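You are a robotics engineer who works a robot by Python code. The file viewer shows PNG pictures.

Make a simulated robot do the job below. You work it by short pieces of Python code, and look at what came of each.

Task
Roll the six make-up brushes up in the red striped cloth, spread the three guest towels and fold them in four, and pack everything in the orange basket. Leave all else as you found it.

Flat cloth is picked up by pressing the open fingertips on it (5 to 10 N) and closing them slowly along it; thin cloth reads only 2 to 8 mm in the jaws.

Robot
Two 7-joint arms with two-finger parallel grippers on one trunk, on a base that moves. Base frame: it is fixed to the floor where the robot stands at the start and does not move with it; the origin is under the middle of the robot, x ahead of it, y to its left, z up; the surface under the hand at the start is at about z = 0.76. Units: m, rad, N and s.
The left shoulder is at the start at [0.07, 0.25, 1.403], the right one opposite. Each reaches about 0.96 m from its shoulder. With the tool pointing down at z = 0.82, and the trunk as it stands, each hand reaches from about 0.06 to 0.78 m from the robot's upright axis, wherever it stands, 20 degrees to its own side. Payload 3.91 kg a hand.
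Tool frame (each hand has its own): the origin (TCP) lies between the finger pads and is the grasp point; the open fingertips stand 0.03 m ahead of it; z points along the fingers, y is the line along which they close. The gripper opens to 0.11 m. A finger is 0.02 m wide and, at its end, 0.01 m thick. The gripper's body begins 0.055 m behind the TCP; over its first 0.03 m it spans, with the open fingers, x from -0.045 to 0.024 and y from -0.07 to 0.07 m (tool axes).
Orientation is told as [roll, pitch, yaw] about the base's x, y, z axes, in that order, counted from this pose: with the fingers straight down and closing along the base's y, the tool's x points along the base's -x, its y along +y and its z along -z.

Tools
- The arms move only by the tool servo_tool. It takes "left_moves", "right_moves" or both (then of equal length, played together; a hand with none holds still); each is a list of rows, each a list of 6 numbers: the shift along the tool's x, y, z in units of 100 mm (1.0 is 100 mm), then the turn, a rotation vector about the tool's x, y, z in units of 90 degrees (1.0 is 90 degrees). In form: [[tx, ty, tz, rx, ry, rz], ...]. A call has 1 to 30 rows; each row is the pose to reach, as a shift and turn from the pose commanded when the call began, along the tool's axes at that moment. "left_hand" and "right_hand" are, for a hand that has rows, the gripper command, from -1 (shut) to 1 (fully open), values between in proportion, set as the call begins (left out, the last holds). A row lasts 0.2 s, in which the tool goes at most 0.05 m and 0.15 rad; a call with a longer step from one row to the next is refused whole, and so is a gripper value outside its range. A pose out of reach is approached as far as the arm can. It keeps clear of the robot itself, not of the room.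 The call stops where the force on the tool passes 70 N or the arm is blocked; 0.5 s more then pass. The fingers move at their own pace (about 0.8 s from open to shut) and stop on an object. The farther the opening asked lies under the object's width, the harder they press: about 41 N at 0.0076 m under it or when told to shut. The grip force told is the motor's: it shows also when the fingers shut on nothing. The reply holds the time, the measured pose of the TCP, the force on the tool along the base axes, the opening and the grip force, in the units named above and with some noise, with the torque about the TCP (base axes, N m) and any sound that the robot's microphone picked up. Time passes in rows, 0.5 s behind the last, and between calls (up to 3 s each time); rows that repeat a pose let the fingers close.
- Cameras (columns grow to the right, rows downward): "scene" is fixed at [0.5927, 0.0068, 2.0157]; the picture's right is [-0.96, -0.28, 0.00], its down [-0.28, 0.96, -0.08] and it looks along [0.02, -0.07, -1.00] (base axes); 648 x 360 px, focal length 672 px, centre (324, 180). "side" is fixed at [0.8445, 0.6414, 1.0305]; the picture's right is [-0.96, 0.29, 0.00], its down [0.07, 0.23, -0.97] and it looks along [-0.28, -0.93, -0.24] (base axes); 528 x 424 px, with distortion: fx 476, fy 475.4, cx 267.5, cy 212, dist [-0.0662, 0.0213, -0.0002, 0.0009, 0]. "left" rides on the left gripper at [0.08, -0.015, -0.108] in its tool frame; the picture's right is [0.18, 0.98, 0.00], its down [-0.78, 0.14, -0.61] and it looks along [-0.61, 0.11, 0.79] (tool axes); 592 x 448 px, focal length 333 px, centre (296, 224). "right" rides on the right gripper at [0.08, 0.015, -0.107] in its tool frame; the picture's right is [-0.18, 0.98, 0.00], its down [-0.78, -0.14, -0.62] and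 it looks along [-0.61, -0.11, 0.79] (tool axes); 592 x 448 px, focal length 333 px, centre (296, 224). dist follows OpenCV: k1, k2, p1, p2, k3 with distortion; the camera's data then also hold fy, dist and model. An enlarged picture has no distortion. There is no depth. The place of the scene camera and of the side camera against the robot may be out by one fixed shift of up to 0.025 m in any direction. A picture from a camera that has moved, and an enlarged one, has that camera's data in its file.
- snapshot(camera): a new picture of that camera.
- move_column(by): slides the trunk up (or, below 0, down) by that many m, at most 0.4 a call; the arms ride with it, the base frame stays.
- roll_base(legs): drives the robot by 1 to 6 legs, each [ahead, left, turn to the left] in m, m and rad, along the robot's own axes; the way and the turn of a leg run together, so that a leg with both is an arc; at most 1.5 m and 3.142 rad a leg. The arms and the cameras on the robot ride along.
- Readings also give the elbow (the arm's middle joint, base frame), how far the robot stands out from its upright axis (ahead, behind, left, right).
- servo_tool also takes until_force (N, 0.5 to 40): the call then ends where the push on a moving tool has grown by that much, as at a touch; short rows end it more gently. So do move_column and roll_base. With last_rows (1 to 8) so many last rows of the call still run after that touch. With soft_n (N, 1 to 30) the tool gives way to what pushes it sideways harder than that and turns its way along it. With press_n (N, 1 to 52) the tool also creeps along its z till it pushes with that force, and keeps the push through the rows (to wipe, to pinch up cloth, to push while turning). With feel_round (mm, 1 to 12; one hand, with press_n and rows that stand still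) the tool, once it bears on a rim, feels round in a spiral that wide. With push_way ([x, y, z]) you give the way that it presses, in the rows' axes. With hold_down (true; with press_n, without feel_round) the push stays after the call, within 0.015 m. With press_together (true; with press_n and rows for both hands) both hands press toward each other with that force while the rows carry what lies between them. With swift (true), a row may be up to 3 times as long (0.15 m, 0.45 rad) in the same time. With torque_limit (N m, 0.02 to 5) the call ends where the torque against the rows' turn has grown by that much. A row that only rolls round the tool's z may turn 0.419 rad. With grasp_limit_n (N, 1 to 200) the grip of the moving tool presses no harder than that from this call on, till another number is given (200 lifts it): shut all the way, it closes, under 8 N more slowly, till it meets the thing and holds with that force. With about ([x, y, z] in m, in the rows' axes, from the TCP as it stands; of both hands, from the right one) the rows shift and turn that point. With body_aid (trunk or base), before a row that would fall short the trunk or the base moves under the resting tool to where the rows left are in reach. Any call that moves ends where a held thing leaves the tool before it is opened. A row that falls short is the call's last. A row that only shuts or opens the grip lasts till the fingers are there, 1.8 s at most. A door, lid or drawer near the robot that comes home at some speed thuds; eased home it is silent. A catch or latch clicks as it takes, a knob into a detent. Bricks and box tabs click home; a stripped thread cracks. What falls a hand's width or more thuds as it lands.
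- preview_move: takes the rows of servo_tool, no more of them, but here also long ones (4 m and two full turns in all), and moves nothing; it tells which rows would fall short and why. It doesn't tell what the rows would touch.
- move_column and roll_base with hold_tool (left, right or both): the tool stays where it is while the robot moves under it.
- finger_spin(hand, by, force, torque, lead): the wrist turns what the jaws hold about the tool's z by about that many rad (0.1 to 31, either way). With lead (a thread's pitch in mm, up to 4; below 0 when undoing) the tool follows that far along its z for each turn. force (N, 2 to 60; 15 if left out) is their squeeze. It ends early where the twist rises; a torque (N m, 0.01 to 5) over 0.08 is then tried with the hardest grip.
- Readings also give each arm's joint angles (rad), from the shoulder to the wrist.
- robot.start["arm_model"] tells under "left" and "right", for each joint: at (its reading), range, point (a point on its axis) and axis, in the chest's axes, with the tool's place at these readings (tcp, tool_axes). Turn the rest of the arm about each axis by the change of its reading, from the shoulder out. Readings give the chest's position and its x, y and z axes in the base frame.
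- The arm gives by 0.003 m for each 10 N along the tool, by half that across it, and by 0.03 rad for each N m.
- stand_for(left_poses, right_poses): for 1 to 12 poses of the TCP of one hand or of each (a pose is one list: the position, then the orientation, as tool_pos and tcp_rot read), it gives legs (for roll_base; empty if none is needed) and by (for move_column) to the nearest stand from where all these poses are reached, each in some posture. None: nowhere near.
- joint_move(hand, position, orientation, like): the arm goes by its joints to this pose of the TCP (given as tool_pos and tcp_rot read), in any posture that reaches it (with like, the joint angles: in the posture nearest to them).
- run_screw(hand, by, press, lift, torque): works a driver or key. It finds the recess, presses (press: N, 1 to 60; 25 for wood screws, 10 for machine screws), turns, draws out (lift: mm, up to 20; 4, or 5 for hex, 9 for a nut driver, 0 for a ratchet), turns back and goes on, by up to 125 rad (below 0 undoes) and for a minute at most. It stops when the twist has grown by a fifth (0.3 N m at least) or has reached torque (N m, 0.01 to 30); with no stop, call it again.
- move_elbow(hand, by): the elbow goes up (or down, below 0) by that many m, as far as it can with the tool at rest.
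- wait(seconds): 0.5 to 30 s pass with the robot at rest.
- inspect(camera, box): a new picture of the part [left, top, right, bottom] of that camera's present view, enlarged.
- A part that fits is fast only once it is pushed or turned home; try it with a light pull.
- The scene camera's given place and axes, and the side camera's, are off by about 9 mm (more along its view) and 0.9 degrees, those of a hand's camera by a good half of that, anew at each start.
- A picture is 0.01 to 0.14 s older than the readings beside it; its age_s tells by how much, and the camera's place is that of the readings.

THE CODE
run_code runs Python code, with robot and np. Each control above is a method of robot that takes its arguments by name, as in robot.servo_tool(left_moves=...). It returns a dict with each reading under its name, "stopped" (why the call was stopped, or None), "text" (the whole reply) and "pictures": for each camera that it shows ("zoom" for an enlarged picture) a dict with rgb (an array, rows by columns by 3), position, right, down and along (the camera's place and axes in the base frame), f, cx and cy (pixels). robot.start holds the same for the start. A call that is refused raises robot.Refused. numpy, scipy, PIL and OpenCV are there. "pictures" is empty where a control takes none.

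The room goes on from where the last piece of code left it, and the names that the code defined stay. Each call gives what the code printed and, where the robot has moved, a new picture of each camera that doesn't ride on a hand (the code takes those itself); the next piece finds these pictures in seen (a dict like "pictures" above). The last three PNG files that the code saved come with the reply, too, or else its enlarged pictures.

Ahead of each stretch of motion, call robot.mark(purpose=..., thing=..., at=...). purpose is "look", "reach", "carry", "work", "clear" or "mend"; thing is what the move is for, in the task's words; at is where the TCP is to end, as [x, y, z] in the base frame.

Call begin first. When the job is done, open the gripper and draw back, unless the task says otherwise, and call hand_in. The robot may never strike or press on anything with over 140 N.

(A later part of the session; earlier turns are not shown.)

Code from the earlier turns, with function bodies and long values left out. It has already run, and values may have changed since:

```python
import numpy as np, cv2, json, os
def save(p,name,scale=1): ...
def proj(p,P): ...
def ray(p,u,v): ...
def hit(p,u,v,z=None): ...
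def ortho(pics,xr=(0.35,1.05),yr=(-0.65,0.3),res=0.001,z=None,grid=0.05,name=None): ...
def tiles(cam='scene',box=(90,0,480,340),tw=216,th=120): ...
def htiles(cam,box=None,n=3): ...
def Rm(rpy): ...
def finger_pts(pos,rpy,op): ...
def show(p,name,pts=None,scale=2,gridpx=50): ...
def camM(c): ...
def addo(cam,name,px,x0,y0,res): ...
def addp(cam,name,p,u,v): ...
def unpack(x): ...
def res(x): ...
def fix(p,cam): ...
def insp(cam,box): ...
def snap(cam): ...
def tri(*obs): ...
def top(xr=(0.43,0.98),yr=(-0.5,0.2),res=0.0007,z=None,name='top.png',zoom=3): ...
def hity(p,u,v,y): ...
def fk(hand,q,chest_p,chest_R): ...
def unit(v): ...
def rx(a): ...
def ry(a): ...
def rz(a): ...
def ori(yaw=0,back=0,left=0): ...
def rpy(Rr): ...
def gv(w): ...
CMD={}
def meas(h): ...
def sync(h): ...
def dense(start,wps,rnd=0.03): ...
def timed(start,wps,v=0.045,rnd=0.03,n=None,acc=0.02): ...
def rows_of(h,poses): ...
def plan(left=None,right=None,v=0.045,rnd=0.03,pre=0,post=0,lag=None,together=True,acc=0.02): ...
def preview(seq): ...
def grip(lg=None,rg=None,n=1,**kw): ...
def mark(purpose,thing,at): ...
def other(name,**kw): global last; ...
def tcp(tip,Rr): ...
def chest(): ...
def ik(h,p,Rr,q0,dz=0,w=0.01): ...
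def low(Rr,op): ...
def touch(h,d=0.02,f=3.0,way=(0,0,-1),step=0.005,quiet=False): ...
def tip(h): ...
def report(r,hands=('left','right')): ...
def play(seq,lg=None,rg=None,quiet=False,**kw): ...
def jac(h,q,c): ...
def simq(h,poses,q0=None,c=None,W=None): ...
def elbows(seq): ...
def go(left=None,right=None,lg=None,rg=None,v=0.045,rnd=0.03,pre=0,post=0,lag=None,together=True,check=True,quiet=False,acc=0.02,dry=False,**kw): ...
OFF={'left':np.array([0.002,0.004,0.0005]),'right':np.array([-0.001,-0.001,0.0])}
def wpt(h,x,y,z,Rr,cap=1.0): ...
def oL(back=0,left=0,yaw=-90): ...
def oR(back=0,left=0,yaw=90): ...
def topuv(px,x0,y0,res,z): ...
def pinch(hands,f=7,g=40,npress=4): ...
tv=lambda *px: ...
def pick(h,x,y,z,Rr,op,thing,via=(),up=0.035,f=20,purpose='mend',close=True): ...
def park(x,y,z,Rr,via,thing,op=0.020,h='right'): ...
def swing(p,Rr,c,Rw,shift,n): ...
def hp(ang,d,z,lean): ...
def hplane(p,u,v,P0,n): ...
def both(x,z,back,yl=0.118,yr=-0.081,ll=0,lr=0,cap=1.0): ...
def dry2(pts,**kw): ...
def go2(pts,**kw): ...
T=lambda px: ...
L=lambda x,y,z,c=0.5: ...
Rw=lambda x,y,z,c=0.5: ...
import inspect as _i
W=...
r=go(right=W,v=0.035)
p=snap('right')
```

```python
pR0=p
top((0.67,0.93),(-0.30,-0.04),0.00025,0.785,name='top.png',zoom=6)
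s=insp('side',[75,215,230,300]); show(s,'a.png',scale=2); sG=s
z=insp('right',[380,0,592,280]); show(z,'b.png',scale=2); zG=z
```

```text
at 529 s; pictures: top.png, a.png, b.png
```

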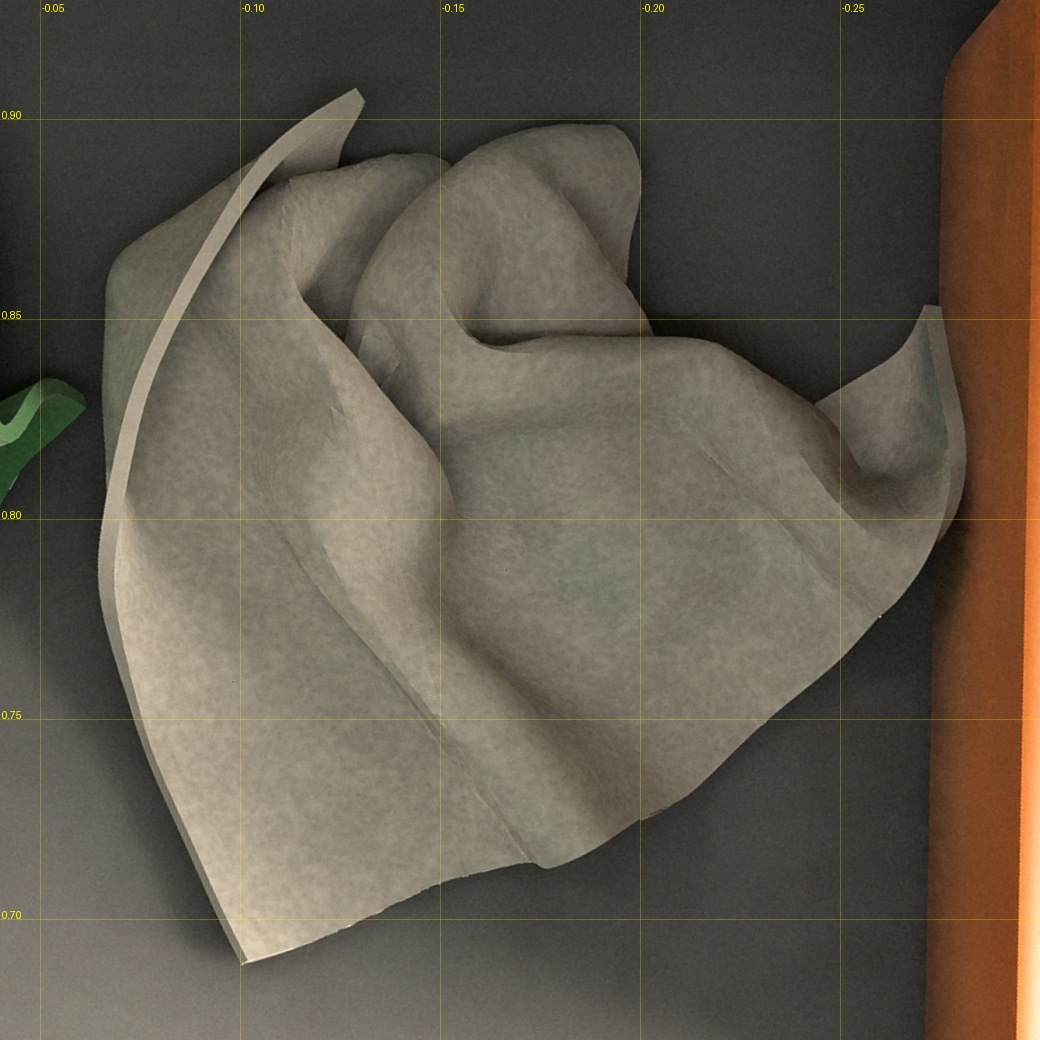

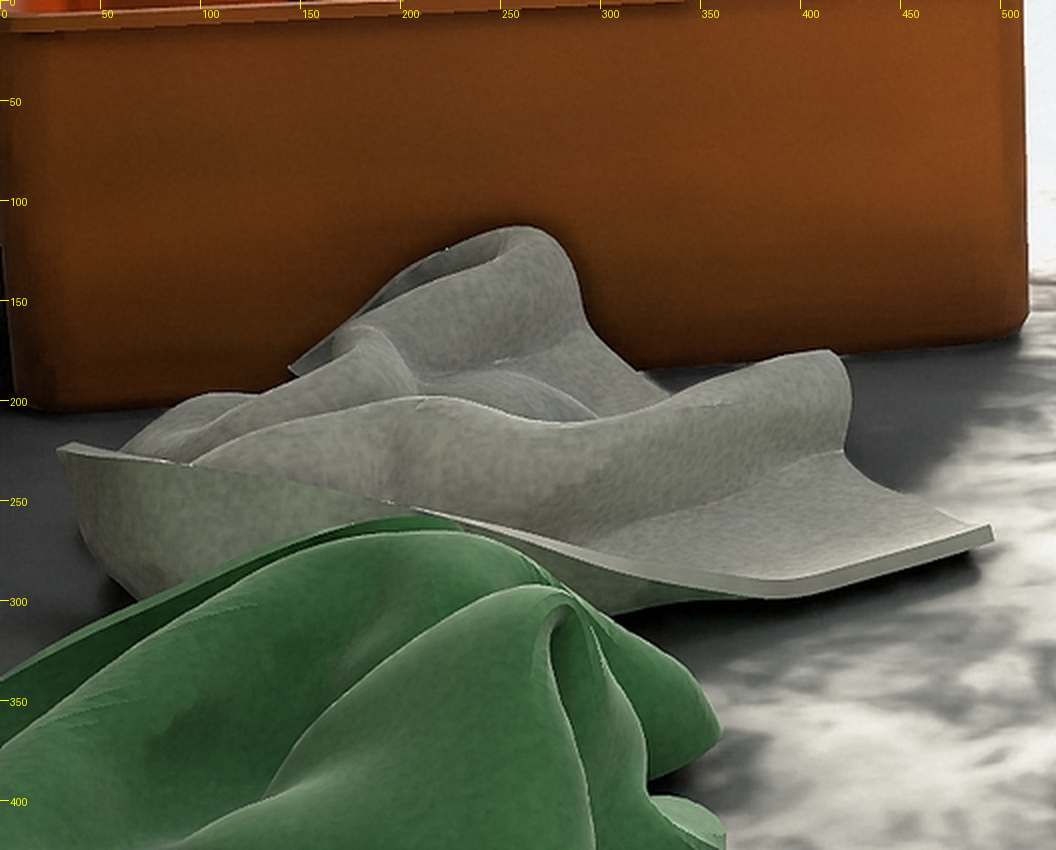

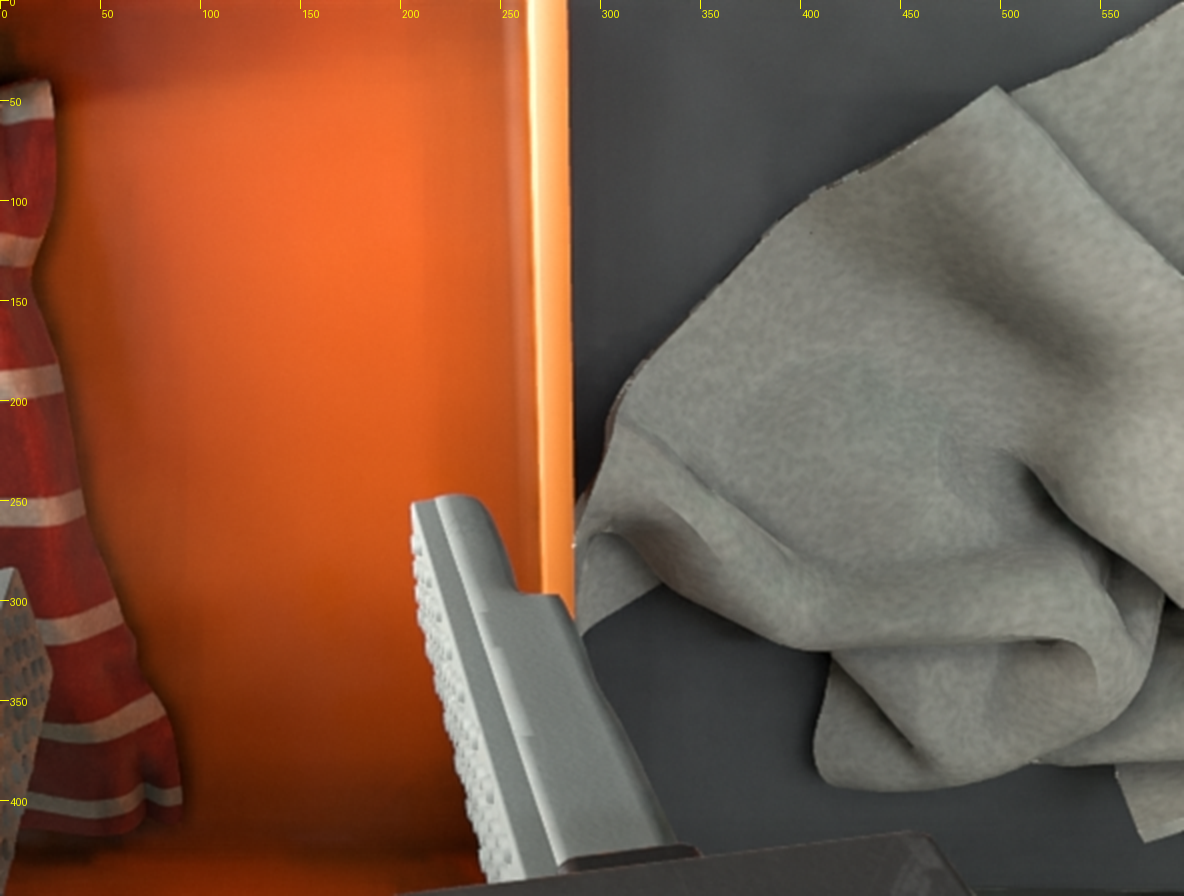

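```python
def T(px): return topuv(px,0.93,-0.04,0.00025,0.785)
print(tri(T((360,94)),(sG,33,223)))
print(tri(T((243,962)),(sG,496,266)))
print(tri(T((932,306)),(sG,145,184)))
# edge line in side image: for top px along the edge find z at which it projects on the side edge
edge_side=np.array([(33,223),(60,227),(95,232),(140,241),(190,251),(230,260),(280,275),(330,287),(380,294),(420,288),(460,277),(496,266)],float)
def zfit(t,poly,cam):
    best=None
    for z in np.arange(0.755,0.86,0.0005):
        P=hit(t[0],t[1],t[2],z); u,v=proj(cam,P)[:2]
        e=abs(v-np.interp(u,poly[:,0],poly[:,1]))
        if best is None or e<best[0]: best=(e,P)
    return np.round(best[1],4)
for px in [(330,108),(290,138),(250,185),(200,265),(150,365),(112,520),(125,680),(165,790),(205,880)]:
    print(px,zfit(T(px),edge_side,sG))
ridge=np.array([(95,232),(120,218),(160,206),(210,198),(250,205),(290,211)],float)
for px in [(290,190),(298,290),(400,420)]:
    print('ridge',px,zfit(T(px),ridge,sG))
```

```text
(array([ 0.9024, -0.128 ,  0.8015]), np.float64(0.0003))
(array([ 0.6914, -0.1024,  0.7672]), np.float64(0.0003))
(array([ 0.8568, -0.2761,  0.7717]), np.float64(0.0004))
Traceback (most recent call last):
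  File "code158", line 15, in <module>
    print(px,zfit(T(px),edge_side,sG))
             ~~~~^^^^^^^^^^^^^^^^^^^^
  File "code158", line 12, in zfit
    if best is None or e<best[0]: best=(e,P)
                       ^^^^^^^^^
ValueError: The truth value of an array with more than one element is ambiguous. Use a.any() or a.all()
at 529 s; pictures: none, as the robot has not moved
```

```python
def pj(cam,P): return np.ravel(proj(cam,np.array(P,float)))[:2]
def zfit(t,poly,cam):
    best=None
    for z in np.arange(0.755,0.88,0.0005):
        P=hit(t[0],t[1],t[2],z); u,v=pj(cam,P)
        e=abs(v-np.interp(u,poly[:,0],poly[:,1]))
        if best is None or e<best[0]: best=(e,P)
    return np.round(best[1],4)
for px in [(330,108),(290,138),(250,185),(200,265),(150,365),(112,520),(125,680),(165,790),(205,880)]:
    print(px,zfit(T(px),edge_side,sG))
ridge=np.array([(95,232),(120,218),(160,206),(210,198),(250,205),(290,211)],float)
for px in [(290,190),(298,290),(400,420)]:
    print('ridge',px,zfit(T(px),ridge,sG))
print(oL(10,5,-90).round(3)); print(ori(-90,10,5).round(3))
def hull(h,tp,R,op=0.03):
    s=-1 if h=='left' else 1
    P=[]
    for x in(-0.045,0.024):
        for y in(-0.07,0.07):
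            P.append((x if abs(y)<0.03 else np.clip(x,-0.03,0.03),y,-0.055)); P.append((np.clip(x,-0.03,0.03),y,-0.11))
    for y in (-0.02,0.02): P+= [(-0.048,y,-0.055),(-0.048,y,-0.11)]
    for y in (-0.018,0.018):
        for (x,z) in [(0.105,-0.118),(0.085,-0.095),(0.085,-0.14)]: P.append((x,s*0.015+y,z))
    for a in np.arange(0,360,45):
        for z in(-0.15,-0.25): P.append((0.05*np.cos(np.radians(a)),0.05*np.sin(np.radians(a)),z))
    for y in(-op/2-0.012,op/2+0.012):
        for x in(-0.01,0.01): P.append((x,y,0.03))
    P=np.array(P); P[:,2]-=0.03
    return np.array(tp)+P@R.T
for b in(15,20,25,30):
    H=hull('right',(0.885,-0.108,0.78),ori(135,b,0)); print(b,H.min(0).round(3),H.max(0).round(3))
```

```text
Traceback (most recent call last):
  File "code159", line 10, in <module>
    print(px,zfit(T(px),edge_side,sG))
             ~~~~^^^^^^^^^^^^^^^^^^^^
  File "code159", line 5, in zfit
    P=hit(t[0],t[1],t[2],z); u,v=pj(cam,P)
                                 ~~^^^^^^^
  File "code159", line 1, in pj
    def pj(cam,P): return np.ravel(proj(cam,np.array(P,float)))[:2]
                          ~~~~~~~~^^^^^^^^^^^^^^^^^^^^^^^^^^^^^
ValueError: setting an array element with a sequence. The requested array has an inhomogeneous shape after 1 dimensions. The detected shape was (2,) + inhomogeneous part.
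at 529 s; pictures: none, as the robot has not moved
```

```python
print(proj(sG,np.array([0.9,-0.128,0.8])))
def pj(cam,P): return np.ravel(proj(cam,np.array(P,float))[0])[:2]
for px in [(330,108),(290,138),(250,185),(200,265),(150,365),(112,520),(125,680),(165,790),(205,880)]:
    print(px,zfit(T(px),edge_side,sG))
ridge=np.array([(95,232),(120,218),(160,206),(210,198),(250,205),(290,211)],float)
for px in [(290,190),(298,290),(400,420)]:
    print('ridge',px,zfit(T(px),ridge,sG))
print(oL(10,5,-90).round(3)); print(ori(-90,10,5).round(3))
def hull(h,tp,R,op=0.03):
    s=-1 if h=='left' else 1
    P=[]
    for x in(-0.045,0.024):
        for y in(-0.07,0.07):
            P.append((np.clip(x,-0.03,0.03),y,-0.055)); P.append((np.clip(x,-0.03,0.03),y,-0.11))
    for y in (-0.02,0.02): P+= [(-0.048,y,-0.055),(-0.048,y,-0.11)]
    for y in (-0.018,0.018):
        for (x,z) in [(0.105,-0.118),(0.085,-0.095),(0.085,-0.14)]: P.append((x,s*0.015+y,z))
    for a in np.arange(0,360,45):
        for z in(-0.15,-0.25): P.append((0.05*np.cos(np.radians(a)),0.05*np.sin(np.radians(a)),z))
    for y in(-op/2-0.012,op/2+0.012):
        for x in(-0.01,0.01): P.append((x,y,0.03))
    P=np.array(P); P[:,2]-=0.03
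    return np.array(tp)+P@R.T
for b in(15,20,25,30):
    H=hull('right',(0.885,-0.108,0.78),ori(135,b,0)); print(b,H.min(0).round(3),H.max(0).round(3))
```

```text
(array([ 39.40130633, 225.79842183]), np.float64(0.7367258676655556))
(330, 108) [ 0.8982 -0.1205  0.803 ]
(290, 138) [ 0.8904 -0.1104  0.8045]
(250, 185) [ 0.8789 -0.1006  0.8045]
(200, 265) [ 0.8595 -0.0884  0.803 ]
(150, 365) [ 0.8356 -0.0764  0.7995]
(112, 520) [ 0.7994 -0.0677  0.788 ]
(125, 680) [ 0.7616 -0.072   0.7735]
(165, 790) [ 0.7346 -0.0825  0.7675]
(205, 880) [ 0.7119 -0.0927  0.767 ]
ridge (290, 190) [ 0.8786 -0.1109  0.8005]
ridge (298, 290) [ 0.8523 -0.112   0.808 ]
ridge (400, 420) [ 0.8214 -0.1377  0.803 ]
[[-0.     0.985  0.174]
 [ 0.996  0.015 -0.086]
 [-0.087  0.173 -0.981]]
[[-0.     0.985  0.174]
 [ 0.996  0.015 -0.086]
 [-0.087  0.173 -0.981]]
15 [ 0.764 -0.206  0.773] [ 0.927 -0.037  1.063]
20 [ 0.742 -0.206  0.771] [ 0.918 -0.037  1.06 ]
25 [ 0.721 -0.206  0.769] [ 0.909 -0.037  1.055]
30 [ 0.702 -0.206  0.767] [ 0.908 -0.037  1.047]
at 529 s; pictures: none, as the robot has not moved
```

```python
RB=ori(135,12,-11); RA=ori(24,0,0)
WR=[wpt('right',0.80,-0.22,0.915,ori(70,3,0)),wpt('right',0.887,-0.122,0.828,RB)]
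WL=[wpt('left',0.665,0.04,0.85,ori(-30,2,0)),wpt('left',0.722,-0.109,0.792,RA)]
H=hull('right',(0.897,-0.112,0.786),RB); print(H.min(0).round(3),H.max(0).round(3))
go(left=WL+[wpt('left',0.722,-0.109,0.766,RA)],right=WR+[wpt('right',0.897,-0.112,0.786,RB)],dry=True)
```

```text
[ 0.79  -0.237  0.778] [ 0.944 -0.06   1.069]
21 every row is in reach {'left': {'ymin': np.float64(0.206), 'ymax': np.float64(0.565), 'zmin': np.float64(1.058), 'end': array([0.54, 0.21, 1.06]), 'q': array([ 0.89, -0.19, -1.34,  0.9 ,  0.83, -1.41,  1.48]), 'margin': array([1.85, 0.21, 0.94, 0.4 , 1.85, 0.46, 1.51])}, 'right': {'ymin': np.float64(-0.472), 'ymax': np.float64(-0.341), 'zmin': np.float64(1.101), 'end': array([ 0.55, -0.34,  1.1 ]), 'q': array([ 0.99,  0.41, -1.31,  1.02,  1.15, -1.03, -1.75]), 'margin': array([1.94, 0.81, 1.26, 0.97, 1.71, 0.13, 1.25])}}
at 529 s; pictures: scene, side
```

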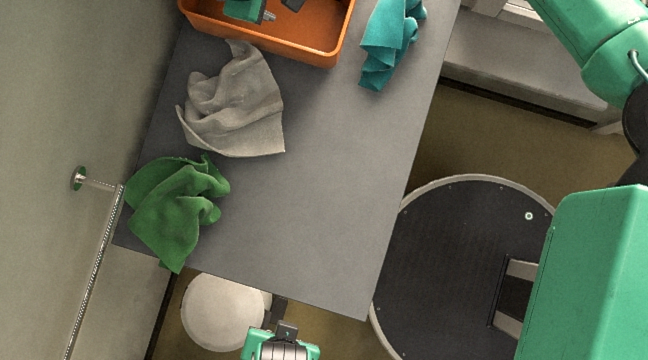

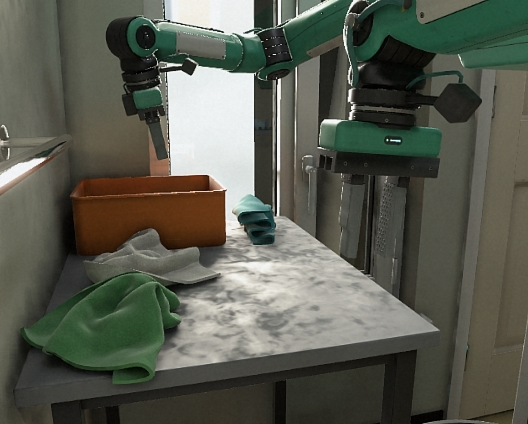

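```python
RA=ori(24,4,-2)
WL=[wpt('left',0.66,0.04,0.85,ori(-30,4,0)),wpt('left',0.720,-0.109,0.792,RA)]
mark('reach','grey guest towel',[0.722,-0.109,0.795])
r=go(left=WL,right=WR,lg=0.030,rg=0.026)
p=snap('right'); pl=snap('left')
def fing(h,tp,R,op):
    tp=np.array(tp); return [tp+R@np.array([x,y,0]) for y in(-op/2,op/2) for x in(-0.01,0.01)]
show(p,'b.png',pts=fing('right',(0.897,-0.112,0.786),RB,0.026))
show(pl,'a.png',pts=fing('left',(0.722,-0.109,0.766),RA,0.030))
s=insp('side',[75,195,230,300]); show(s,'c.png',scale=2)
```

```text
err l [ 0.6  0.3 -1.7] [0.37 0.22 0.06]
  err r [-0.9 -0.4 -0.1] [-0.06  0.1  -0.21]
t 534.1 stopped: None
 l p [0.7205, -0.1057, 0.8207] rpy [0.6, -4.4, 23.9] F [-0.6, -0.4, 0.1] op 0.0302 g 0 elb [0.54, 0.22, 1.06] q [0.88, -0.16, -1.32, 1.03, 0.73, -1.5, 1.56]
 r p [0.8789, -0.129, 0.8567] rpy [-16.1, 0.5, 133.6] F [-0.7, -0.3, -0.4] op 0.0274 g 0 elb [0.54, -0.38, 1.12] q [1.03, 0.5, -1.31, 1.2, 1.15, -1.1, -1.66]
at 534 s; pictures: scene, side, b.png, a.png, c.png
```

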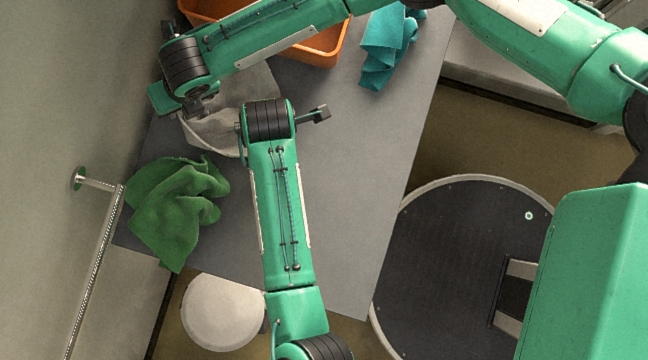

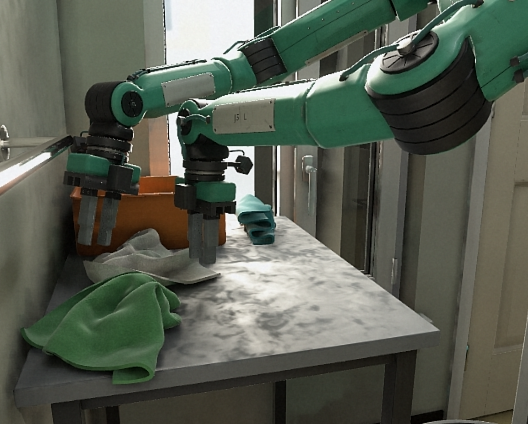

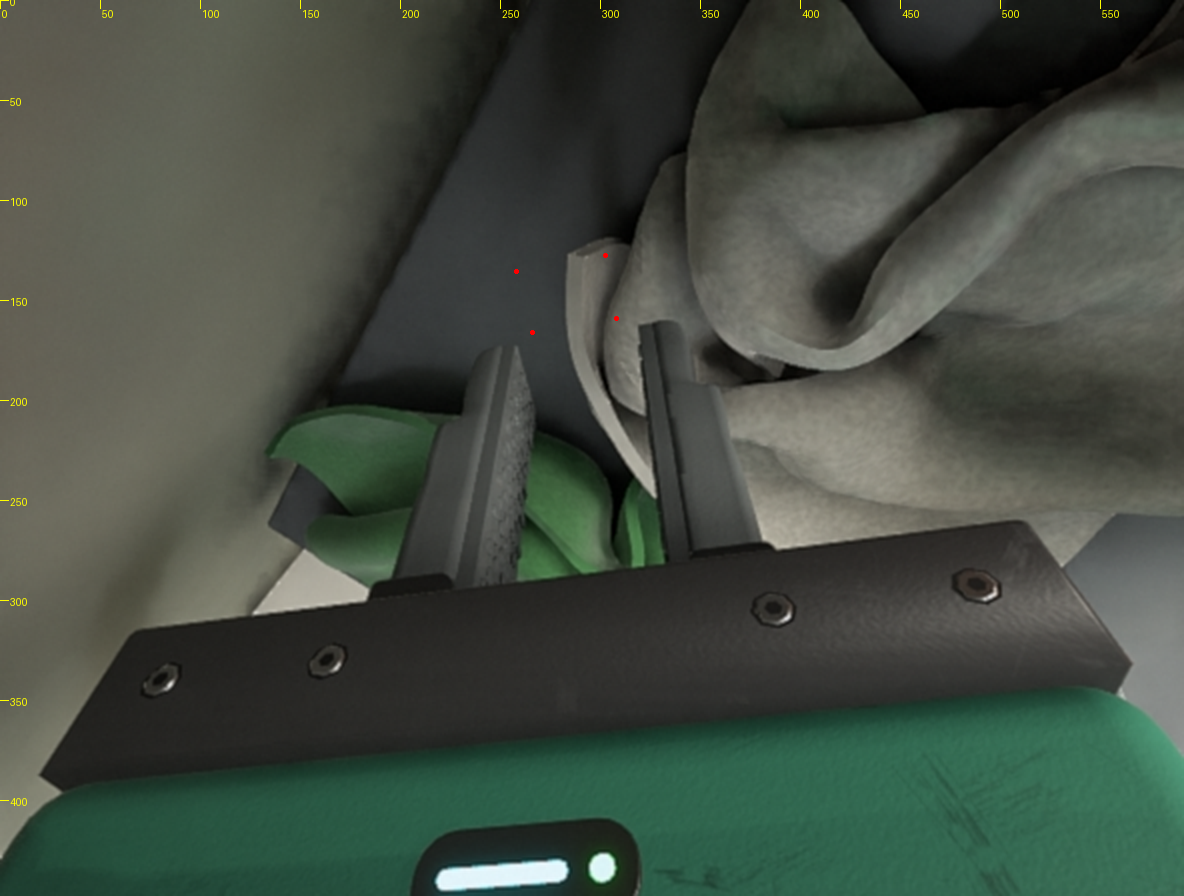

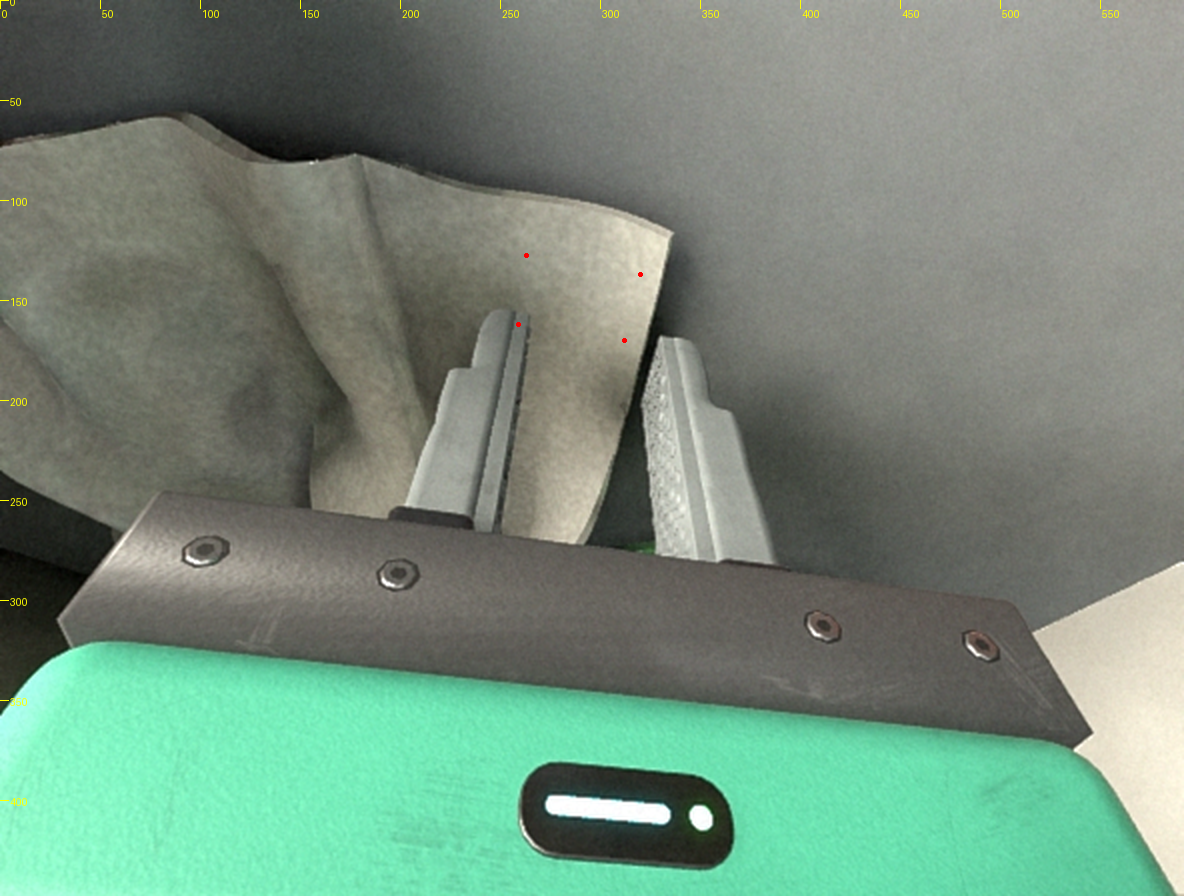

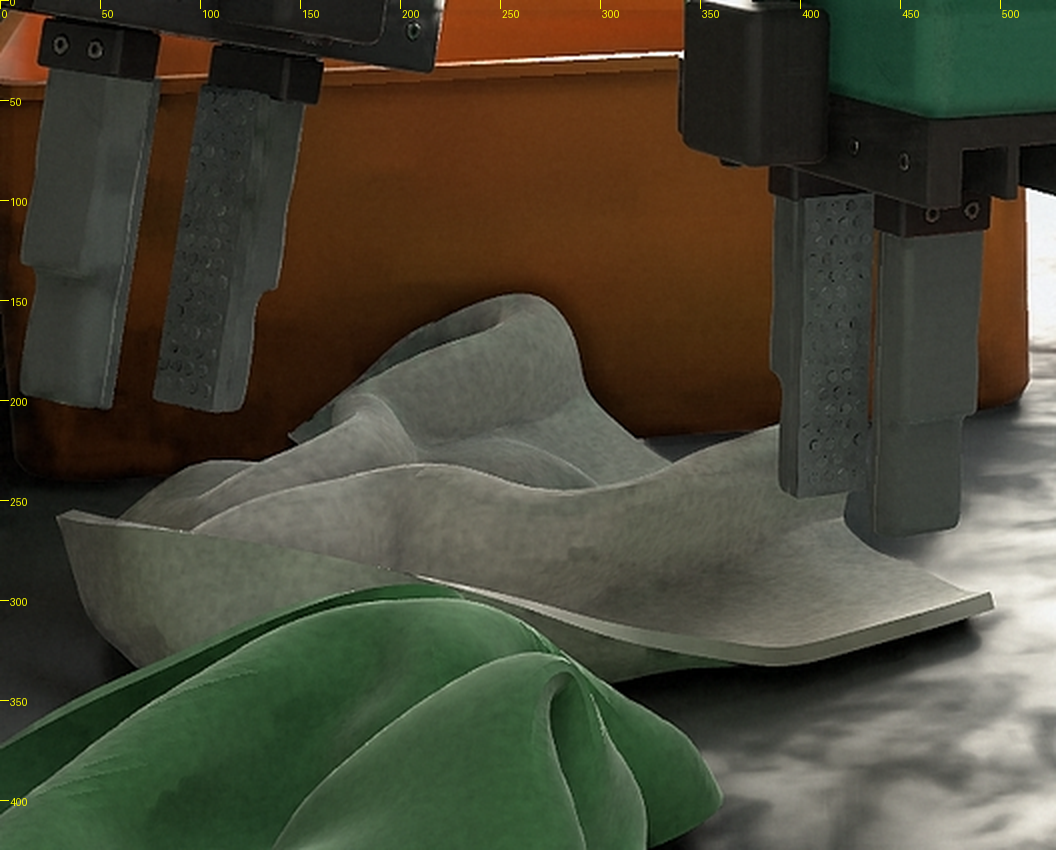

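```python
r=go(left=[wpt('left',0.7215,-0.108,0.768,RA)],right=[wpt('right',0.8945,-0.1135,0.787,RB)],v=0.015)
p=snap('right'); show(p,'b0.png')
r=grip(rg=0.0,n=1,grasp_limit_n=40)
r=pinch(['left'],f=7,g=40)
p=snap('right'); pl=snap('left')
show(p,'b.png'); show(pl,'a.png')
s=insp('side',[75,195,230,300]); show(s,'c.png',scale=2)
```

```text
err l [-0.6 -0.1 -0.2] [0.37 0.22 0.06]
  err r [1.  0.6 0.3] [ 0.1   0.26 -0.09]
t 536.1 stopped: None
 l p [0.7208, -0.1051, 0.7982] rpy [0.6, -4.4, 23.9] F [-0.6, -0.5, 0.4] op 0.0302 g 0 elb [0.53, 0.21, 1.05] q [0.86, -0.18, -1.33, 0.97, 0.71, -1.45, 1.54]
 r p [0.8883, -0.1195, 0.8161] rpy [-16.1, 0.3, 133.7] F [-0.2, 0.1, -0.1] op 0.0274 g 0 elb [0.55, -0.35, 1.1] q [0.99, 0.43, -1.31, 1.06, 1.14, -1.04, -1.72]
  err r [-0.5 -0.4 -0.2] [0.14 0.3  0.02]
t 536.9 stopped: None
 r p [0.8878, -0.1199, 0.8159] rpy [-16.1, 0.2, 133.8] F [-0.4, -0.2, 0.0] op 0.0025 g 41 elb [0.55, -0.35, 1.1] q [0.99, 0.43, -1.31, 1.06, 1.14, -1.04, -1.72]
 extra {'left_mean force': [-0.51, -0.52, 0.39], 'right_mean force': [-0.45, -0.18, -0.13]}
t 537.9 stopped: None
 l p [0.7213, -0.1047, 0.793] rpy [0.5, -4.4, 23.8] F [-1.6, -0.8, 5.6] op 0.0302 g 0 elb [0.53, 0.21, 1.05] q [0.85, -0.18, -1.33, 0.96, 0.71, -1.44, 1.53]
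 extra {'left_mean force': [-0.72, -0.75, 2.53], 'right_mean force': [-0.48, -0.18, -0.14]}
  err l [ 0.2 -0.3  0. ] [ 0.05 -0.1   0.23]
t 539.9 stopped: None
 l p [0.7215, -0.105, 0.793] rpy [0.5, -4.5, 24.1] F [0.0, -0.2, 7.3] op 0.0034 g 41 elb [0.53, 0.21, 1.05] q [0.85, -0.18, -1.33, 0.95, 0.7, -1.44, 1.54]
 extra {'left_mean force': [-0.52, -0.36, 6.85], 'right_mean force': [-0.52, -0.18, -0.12]}
at 540 s; pictures: scene, side, b.png, a.png, c.png
```

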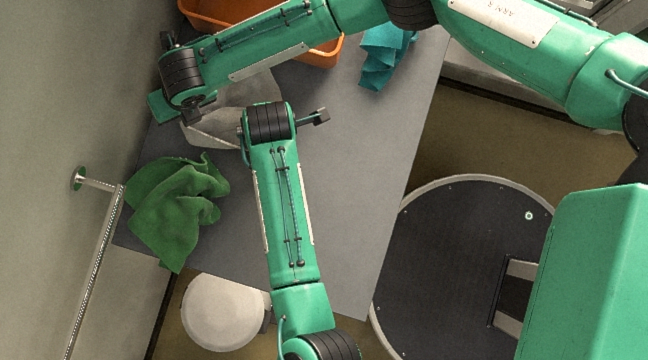

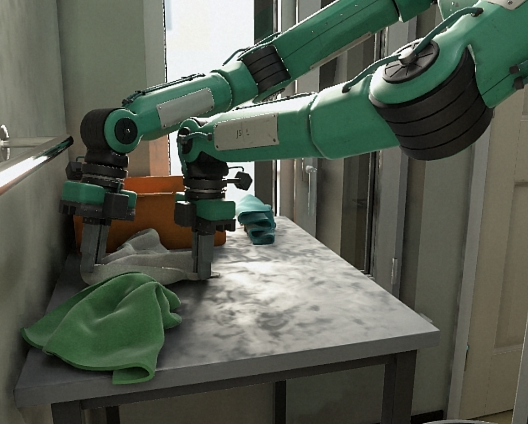

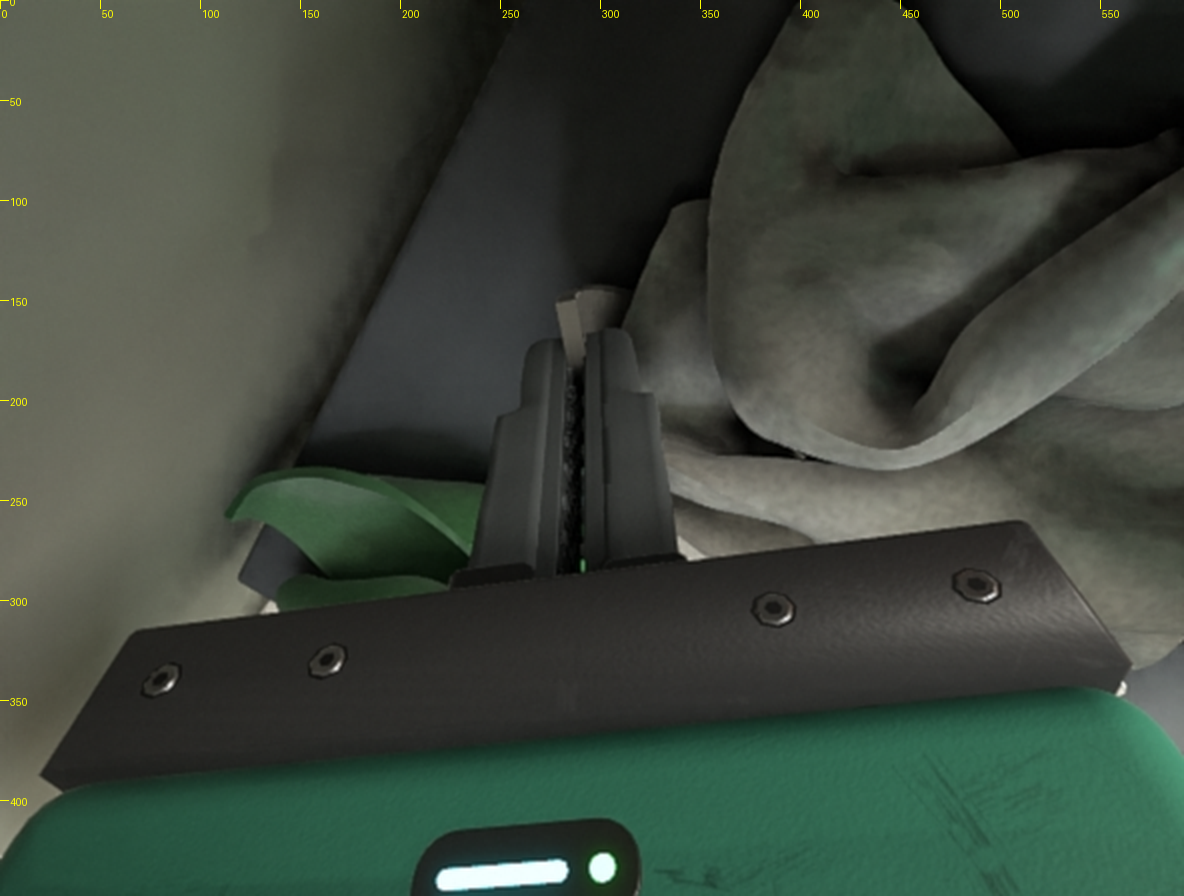

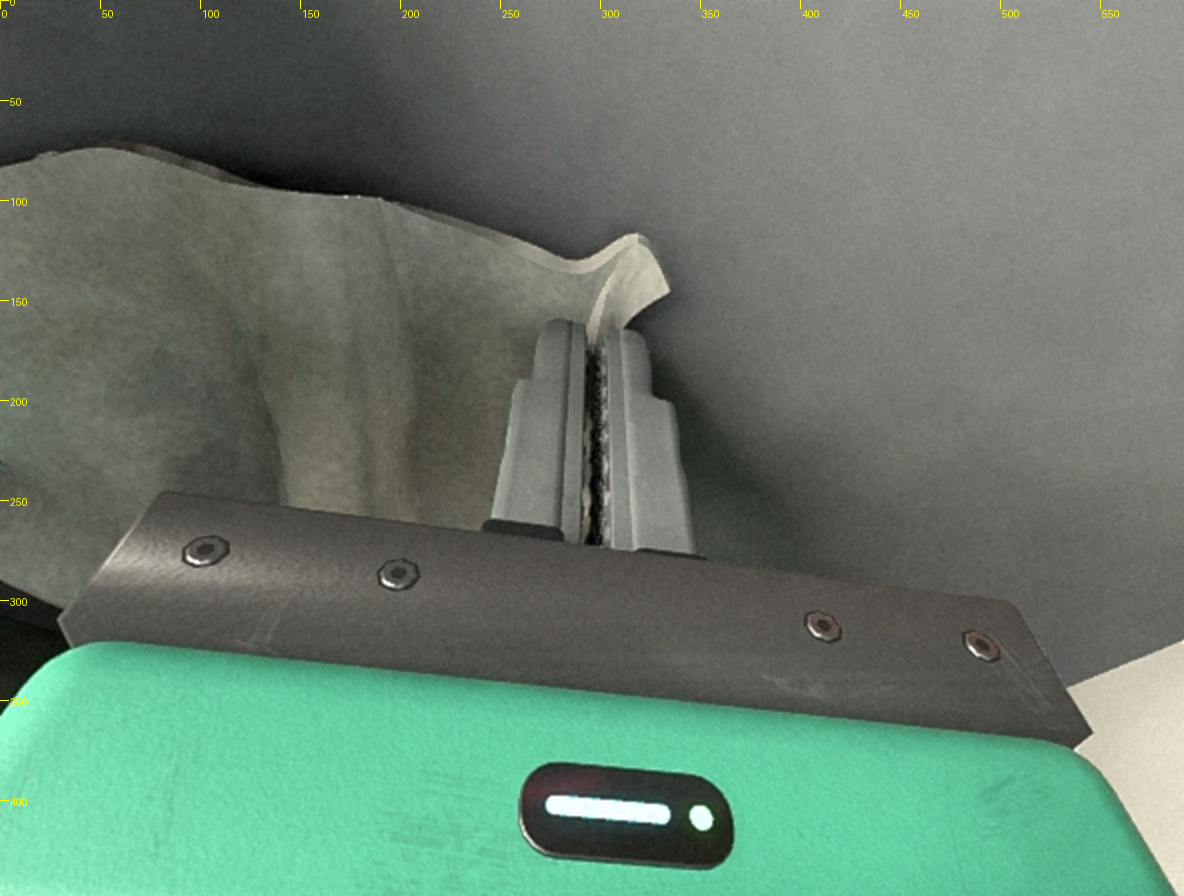

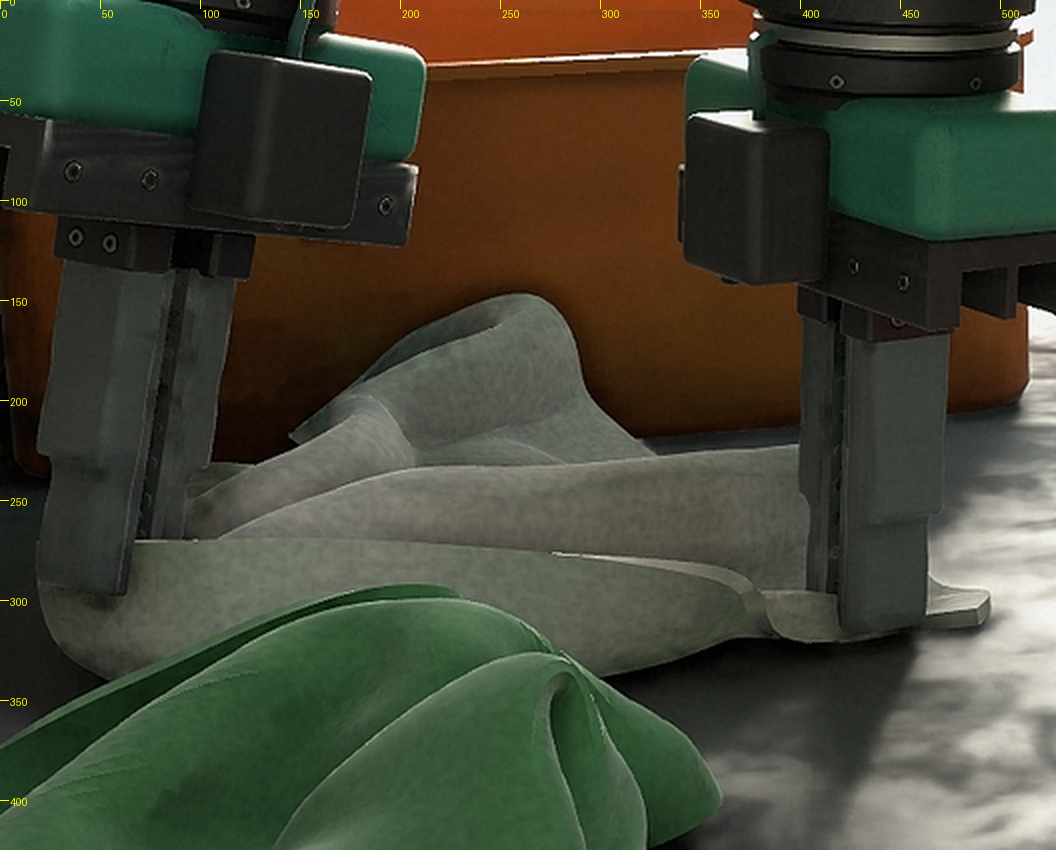

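```python
sync('left')
WL=[wpt('left',0.712,-0.09,0.835,ori(10,6,0)),wpt('left',0.688,-0.01,0.955,ori(-38,16,0)),wpt('left',0.715,0.068,1.085,oL(28,0))]
WR=[wpt('right',0.875,-0.135,0.85,ori(128,14,-10)),wpt('right',0.812,-0.148,0.96,ori(110,22,-3)),wpt('right',0.715,-0.128,1.085,oR(28,0))]
go(left=WL,right=WR,dry=True)
```

```text
17 every row is in reach {'left': {'ymin': np.float64(0.214), 'ymax': np.float64(0.442), 'zmin': np.float64(1.05), 'end': array([0.6 , 0.44, 1.26]), 'q': array([ 1.45,  0.41, -1.5 ,  2.02,  0.99, -1.64, -0.01]), 'margin': array([1.52, 0.24, 1.06, 0.5 , 1.87, 0.32, 1.5 ])}, 'right': {'ymin': np.float64(-0.471), 'ymax': np.float64(-0.35), 'zmin': np.float64(1.103), 'end': array([ 0.5 , -0.47,  1.18]), 'q': array([ 1.13,  0.78, -1.13,  2.2 ,  0.91, -1.7 , -0.35]), 'margin': array([1.84, 0.83, 1.25, 0.32, 1.72, 0.31, 1.29])}}
at 540 s; pictures: scene, side
```

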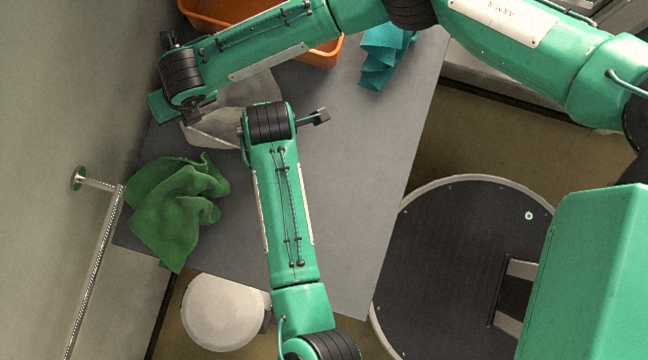

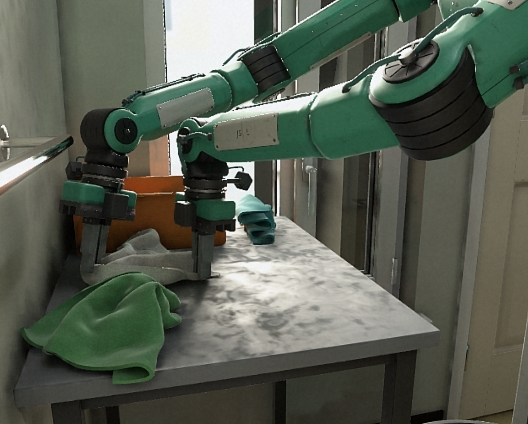

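```python
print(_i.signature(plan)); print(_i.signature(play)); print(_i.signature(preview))
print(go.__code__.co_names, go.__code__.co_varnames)
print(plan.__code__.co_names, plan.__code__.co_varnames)
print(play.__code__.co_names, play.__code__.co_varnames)
print(WL[0])
```

```text
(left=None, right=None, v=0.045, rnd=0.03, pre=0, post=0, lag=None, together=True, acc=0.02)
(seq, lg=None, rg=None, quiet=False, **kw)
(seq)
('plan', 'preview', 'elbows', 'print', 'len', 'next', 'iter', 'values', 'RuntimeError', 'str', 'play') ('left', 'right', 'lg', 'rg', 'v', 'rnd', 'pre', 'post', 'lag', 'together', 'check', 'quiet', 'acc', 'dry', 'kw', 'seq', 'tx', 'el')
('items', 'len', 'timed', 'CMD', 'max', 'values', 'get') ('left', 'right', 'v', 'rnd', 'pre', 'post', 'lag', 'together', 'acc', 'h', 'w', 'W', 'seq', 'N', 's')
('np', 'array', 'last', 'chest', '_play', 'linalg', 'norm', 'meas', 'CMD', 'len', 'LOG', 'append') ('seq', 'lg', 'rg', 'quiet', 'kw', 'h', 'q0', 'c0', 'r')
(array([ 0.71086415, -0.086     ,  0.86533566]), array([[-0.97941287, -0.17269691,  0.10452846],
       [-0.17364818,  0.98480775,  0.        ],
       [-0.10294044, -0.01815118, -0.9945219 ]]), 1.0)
at 540 s; pictures: none, as the robot has not moved
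```

```python
from scipy.interpolate import PchipInterpolator
from scipy.spatial.transform import Rotation as Ro
def ctip(h):
    p,R=CMD[h]; return np.array(p)+R[:,2]*0.03-np.array(OFF[h])
def duoplan(keys,v=0.04,w=0.135,acc=0.015,post=0):
    K=[(ctip('left'),CMD['left'][1],ctip('right'),CMD['right'][1])]+[(np.array(a,float),b,np.array(c,float),d) for a,b,c,d in keys]
    X=[];t=[0];prev=None
    R0={0:K[0][1],1:K[0][3]}
    for k in K:
        c=(k[0]+k[2])/2; d=k[0]-k[2]
        ang=np.arctan2(d[1],d[0])
        if prev is not None: ang=prev+((ang-prev+np.pi)%(2*np.pi)-np.pi)
        prev=ang; n=np.linalg.norm(d)
        X.append(np.r_[c,n,ang,np.arcsin(d[2]/n),Ro.from_matrix(k[1]@R0[0].T).as_rotvec(),Ro.from_matrix(k[3]@R0[1].T).as_rotvec()])
    for a,b in zip(K[:-1],K[1:]):
        t.append(t[-1]+max(np.linalg.norm(a[0]-b[0])/v,np.linalg.norm(a[2]-b[2])/v,Ro.from_matrix(b[1]@a[1].T).magnitude()/w,Ro.from_matrix(b[3]@a[3].T).magnitude()/w,1e-3))
    f=PchipInterpolator(t,np.array(X))
    def ev(s):
        x=f(s); d=x[3]*np.array([np.cos(x[4])*np.cos(x[5]),np.sin(x[4])*np.cos(x[5]),np.sin(x[5])])
        Rl=Ro.from_rotvec(x[6:9]).as_matrix()@R0[0]; Rr=Ro.from_rotvec(x[9:12]).as_matrix()@R0[1]
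        return wpt('left',*(x[:3]+d/2),Rl)[:2],wpt('right',*(x[:3]-d/2),Rr)[:2]
    S=np.linspace(0,t[-1],300); E=[ev(s) for s in S]
    c=[0]
    for a,b in zip(E[:-1],E[1:]):
        c.append(c[-1]+max(max(np.linalg.norm(a[i][0]-b[i][0])/v,Ro.from_matrix(b[i][1]@a[i][1].T).magnitude()/w) for i in(0,1))+1e-9)
    Tt=c[-1]; ramp=max(v/acc-1,0)
    N=int(np.ceil(Tt+ramp)); N=max(N,1)
    while True:
        sp=np.array([min(1,(i+1)*acc/v,(N-i)*acc/v) for i in range(N)])
        if sp.sum()>=Tt: break
        N+=1
    u=np.cumsum(sp)/sp.sum()*Tt
    rows=[ev(np.interp(x,c,S)) for x in u]
    rows+= [rows[-1]]*post
    return {'left':[r_[0] for r_ in rows],'right':[r_[1] for r_ in rows]}
def duo(keys,dry=False,v=0.04,w=0.135,acc=0.015,post=0,lg=None,rg=None,**kw):
    seq=duoplan(keys,v,w,acc,post)
    tx=preview(seq); el=elbows(seq)
    d=[np.linalg.norm((a[0]+a[1][:,2]*0.03-OFF['left'])-(b[0]+b[1][:,2]*0.03-OFF['right'])) for a,b in zip(seq['left'],seq['right'])]
    if dry:
        print(len(seq['left']),tx,'dist',round(min(d),4),round(max(d),4)); 
        for h in el: print(h,el[h])
        return seq
    if 'every row is in reach' not in str(tx) or el['right']['ymin']<-0.512: raise RuntimeError(str(tx)+str(el))
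    return play(seq,lg,rg,**kw)
K1=[((0.712,-0.09,0.835),ori(10,6,0),(0.875,-0.135,0.85),ori(128,14,-10)),
    ((0.688,-0.01,0.955),ori(-38,16,0),(0.812,-0.148,0.96),ori(110,22,-3)),
    ((0.715,0.068,1.085),oL(28,0),(0.715,-0.128,1.085),oR(28,0))]
print(ctip('left'),ctip('right'))
seq=duo(K1,dry=True)
```

```text
[ 0.72155159 -0.10778812  0.76259478] [ 0.89503735 -0.11330082  0.78709471]
17 every row is in reach dist 0.1698 0.196
left {'ymin': np.float64(0.216), 'ymax': np.float64(0.442), 'zmin': np.float64(1.05), 'end': array([0.6 , 0.44, 1.26]), 'q': array([ 1.45,  0.41, -1.5 ,  2.02,  0.99, -1.64, -0.01]), 'margin': array([1.52, 0.24, 1.07, 0.5 , 1.87, 0.33, 1.5 ])}
right {'ymin': np.float64(-0.473), 'ymax': np.float64(-0.357), 'zmin': np.float64(1.105), 'end': array([ 0.5 , -0.47,  1.18]), 'q': array([ 1.13,  0.78, -1.13,  2.2 ,  0.91, -1.7 , -0.35]), 'margin': array([1.84, 0.85, 1.26, 0.32, 1.72, 0.31, 1.31])}
at 540 s; pictures: scene, side
```

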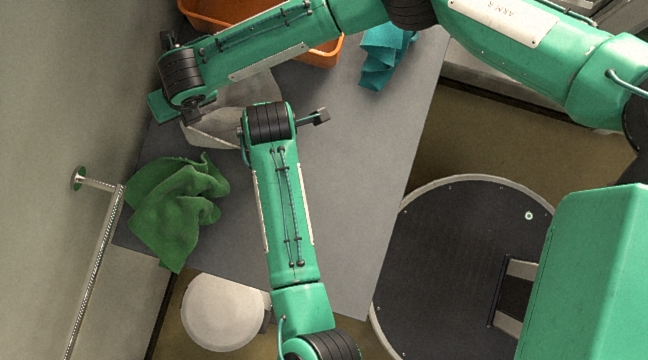

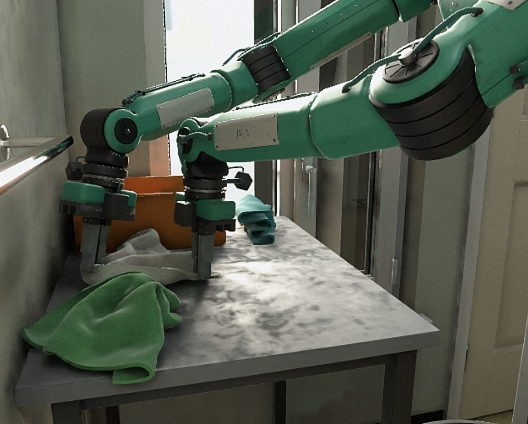

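```python
mark('work','grey guest towel',[0.70,-0.128,1.11])
r=duo(K1)
p=snap('right'); pl=snap('left')
show(p,'b.png'); show(pl,'a.png')
s=snap('side'); show(s,'c.png',scale=2)
```

```text
err l [ 0.3  0.2 -2.4] [ 0.11  0.1  -0.01]
  err r [ 0.8 -0.2  1.2] [0.23 0.27 0.3 ]
t 543.8 stopped: None
 l p [0.7032, 0.0722, 1.1096] rpy [27.9, 0.1, -90.0] F [-0.7, -3.6, 0.1] op 0.0031 g 41 elb [0.6, 0.44, 1.26] q [1.45, 0.41, -1.5, 2.03, 0.98, -1.65, 0.0]
 r p [0.7007, -0.1292, 1.1127] rpy [-27.7, -0.2, 90.3] F [-0.2, 2.9, -1.5] op 0.0025 g 41 elb [0.5, -0.47, 1.19] q [1.15, 0.79, -1.14, 2.21, 0.92, -1.69, -0.34]
at 546 s; pictures: scene, side, b.png, a.png, c.png
```

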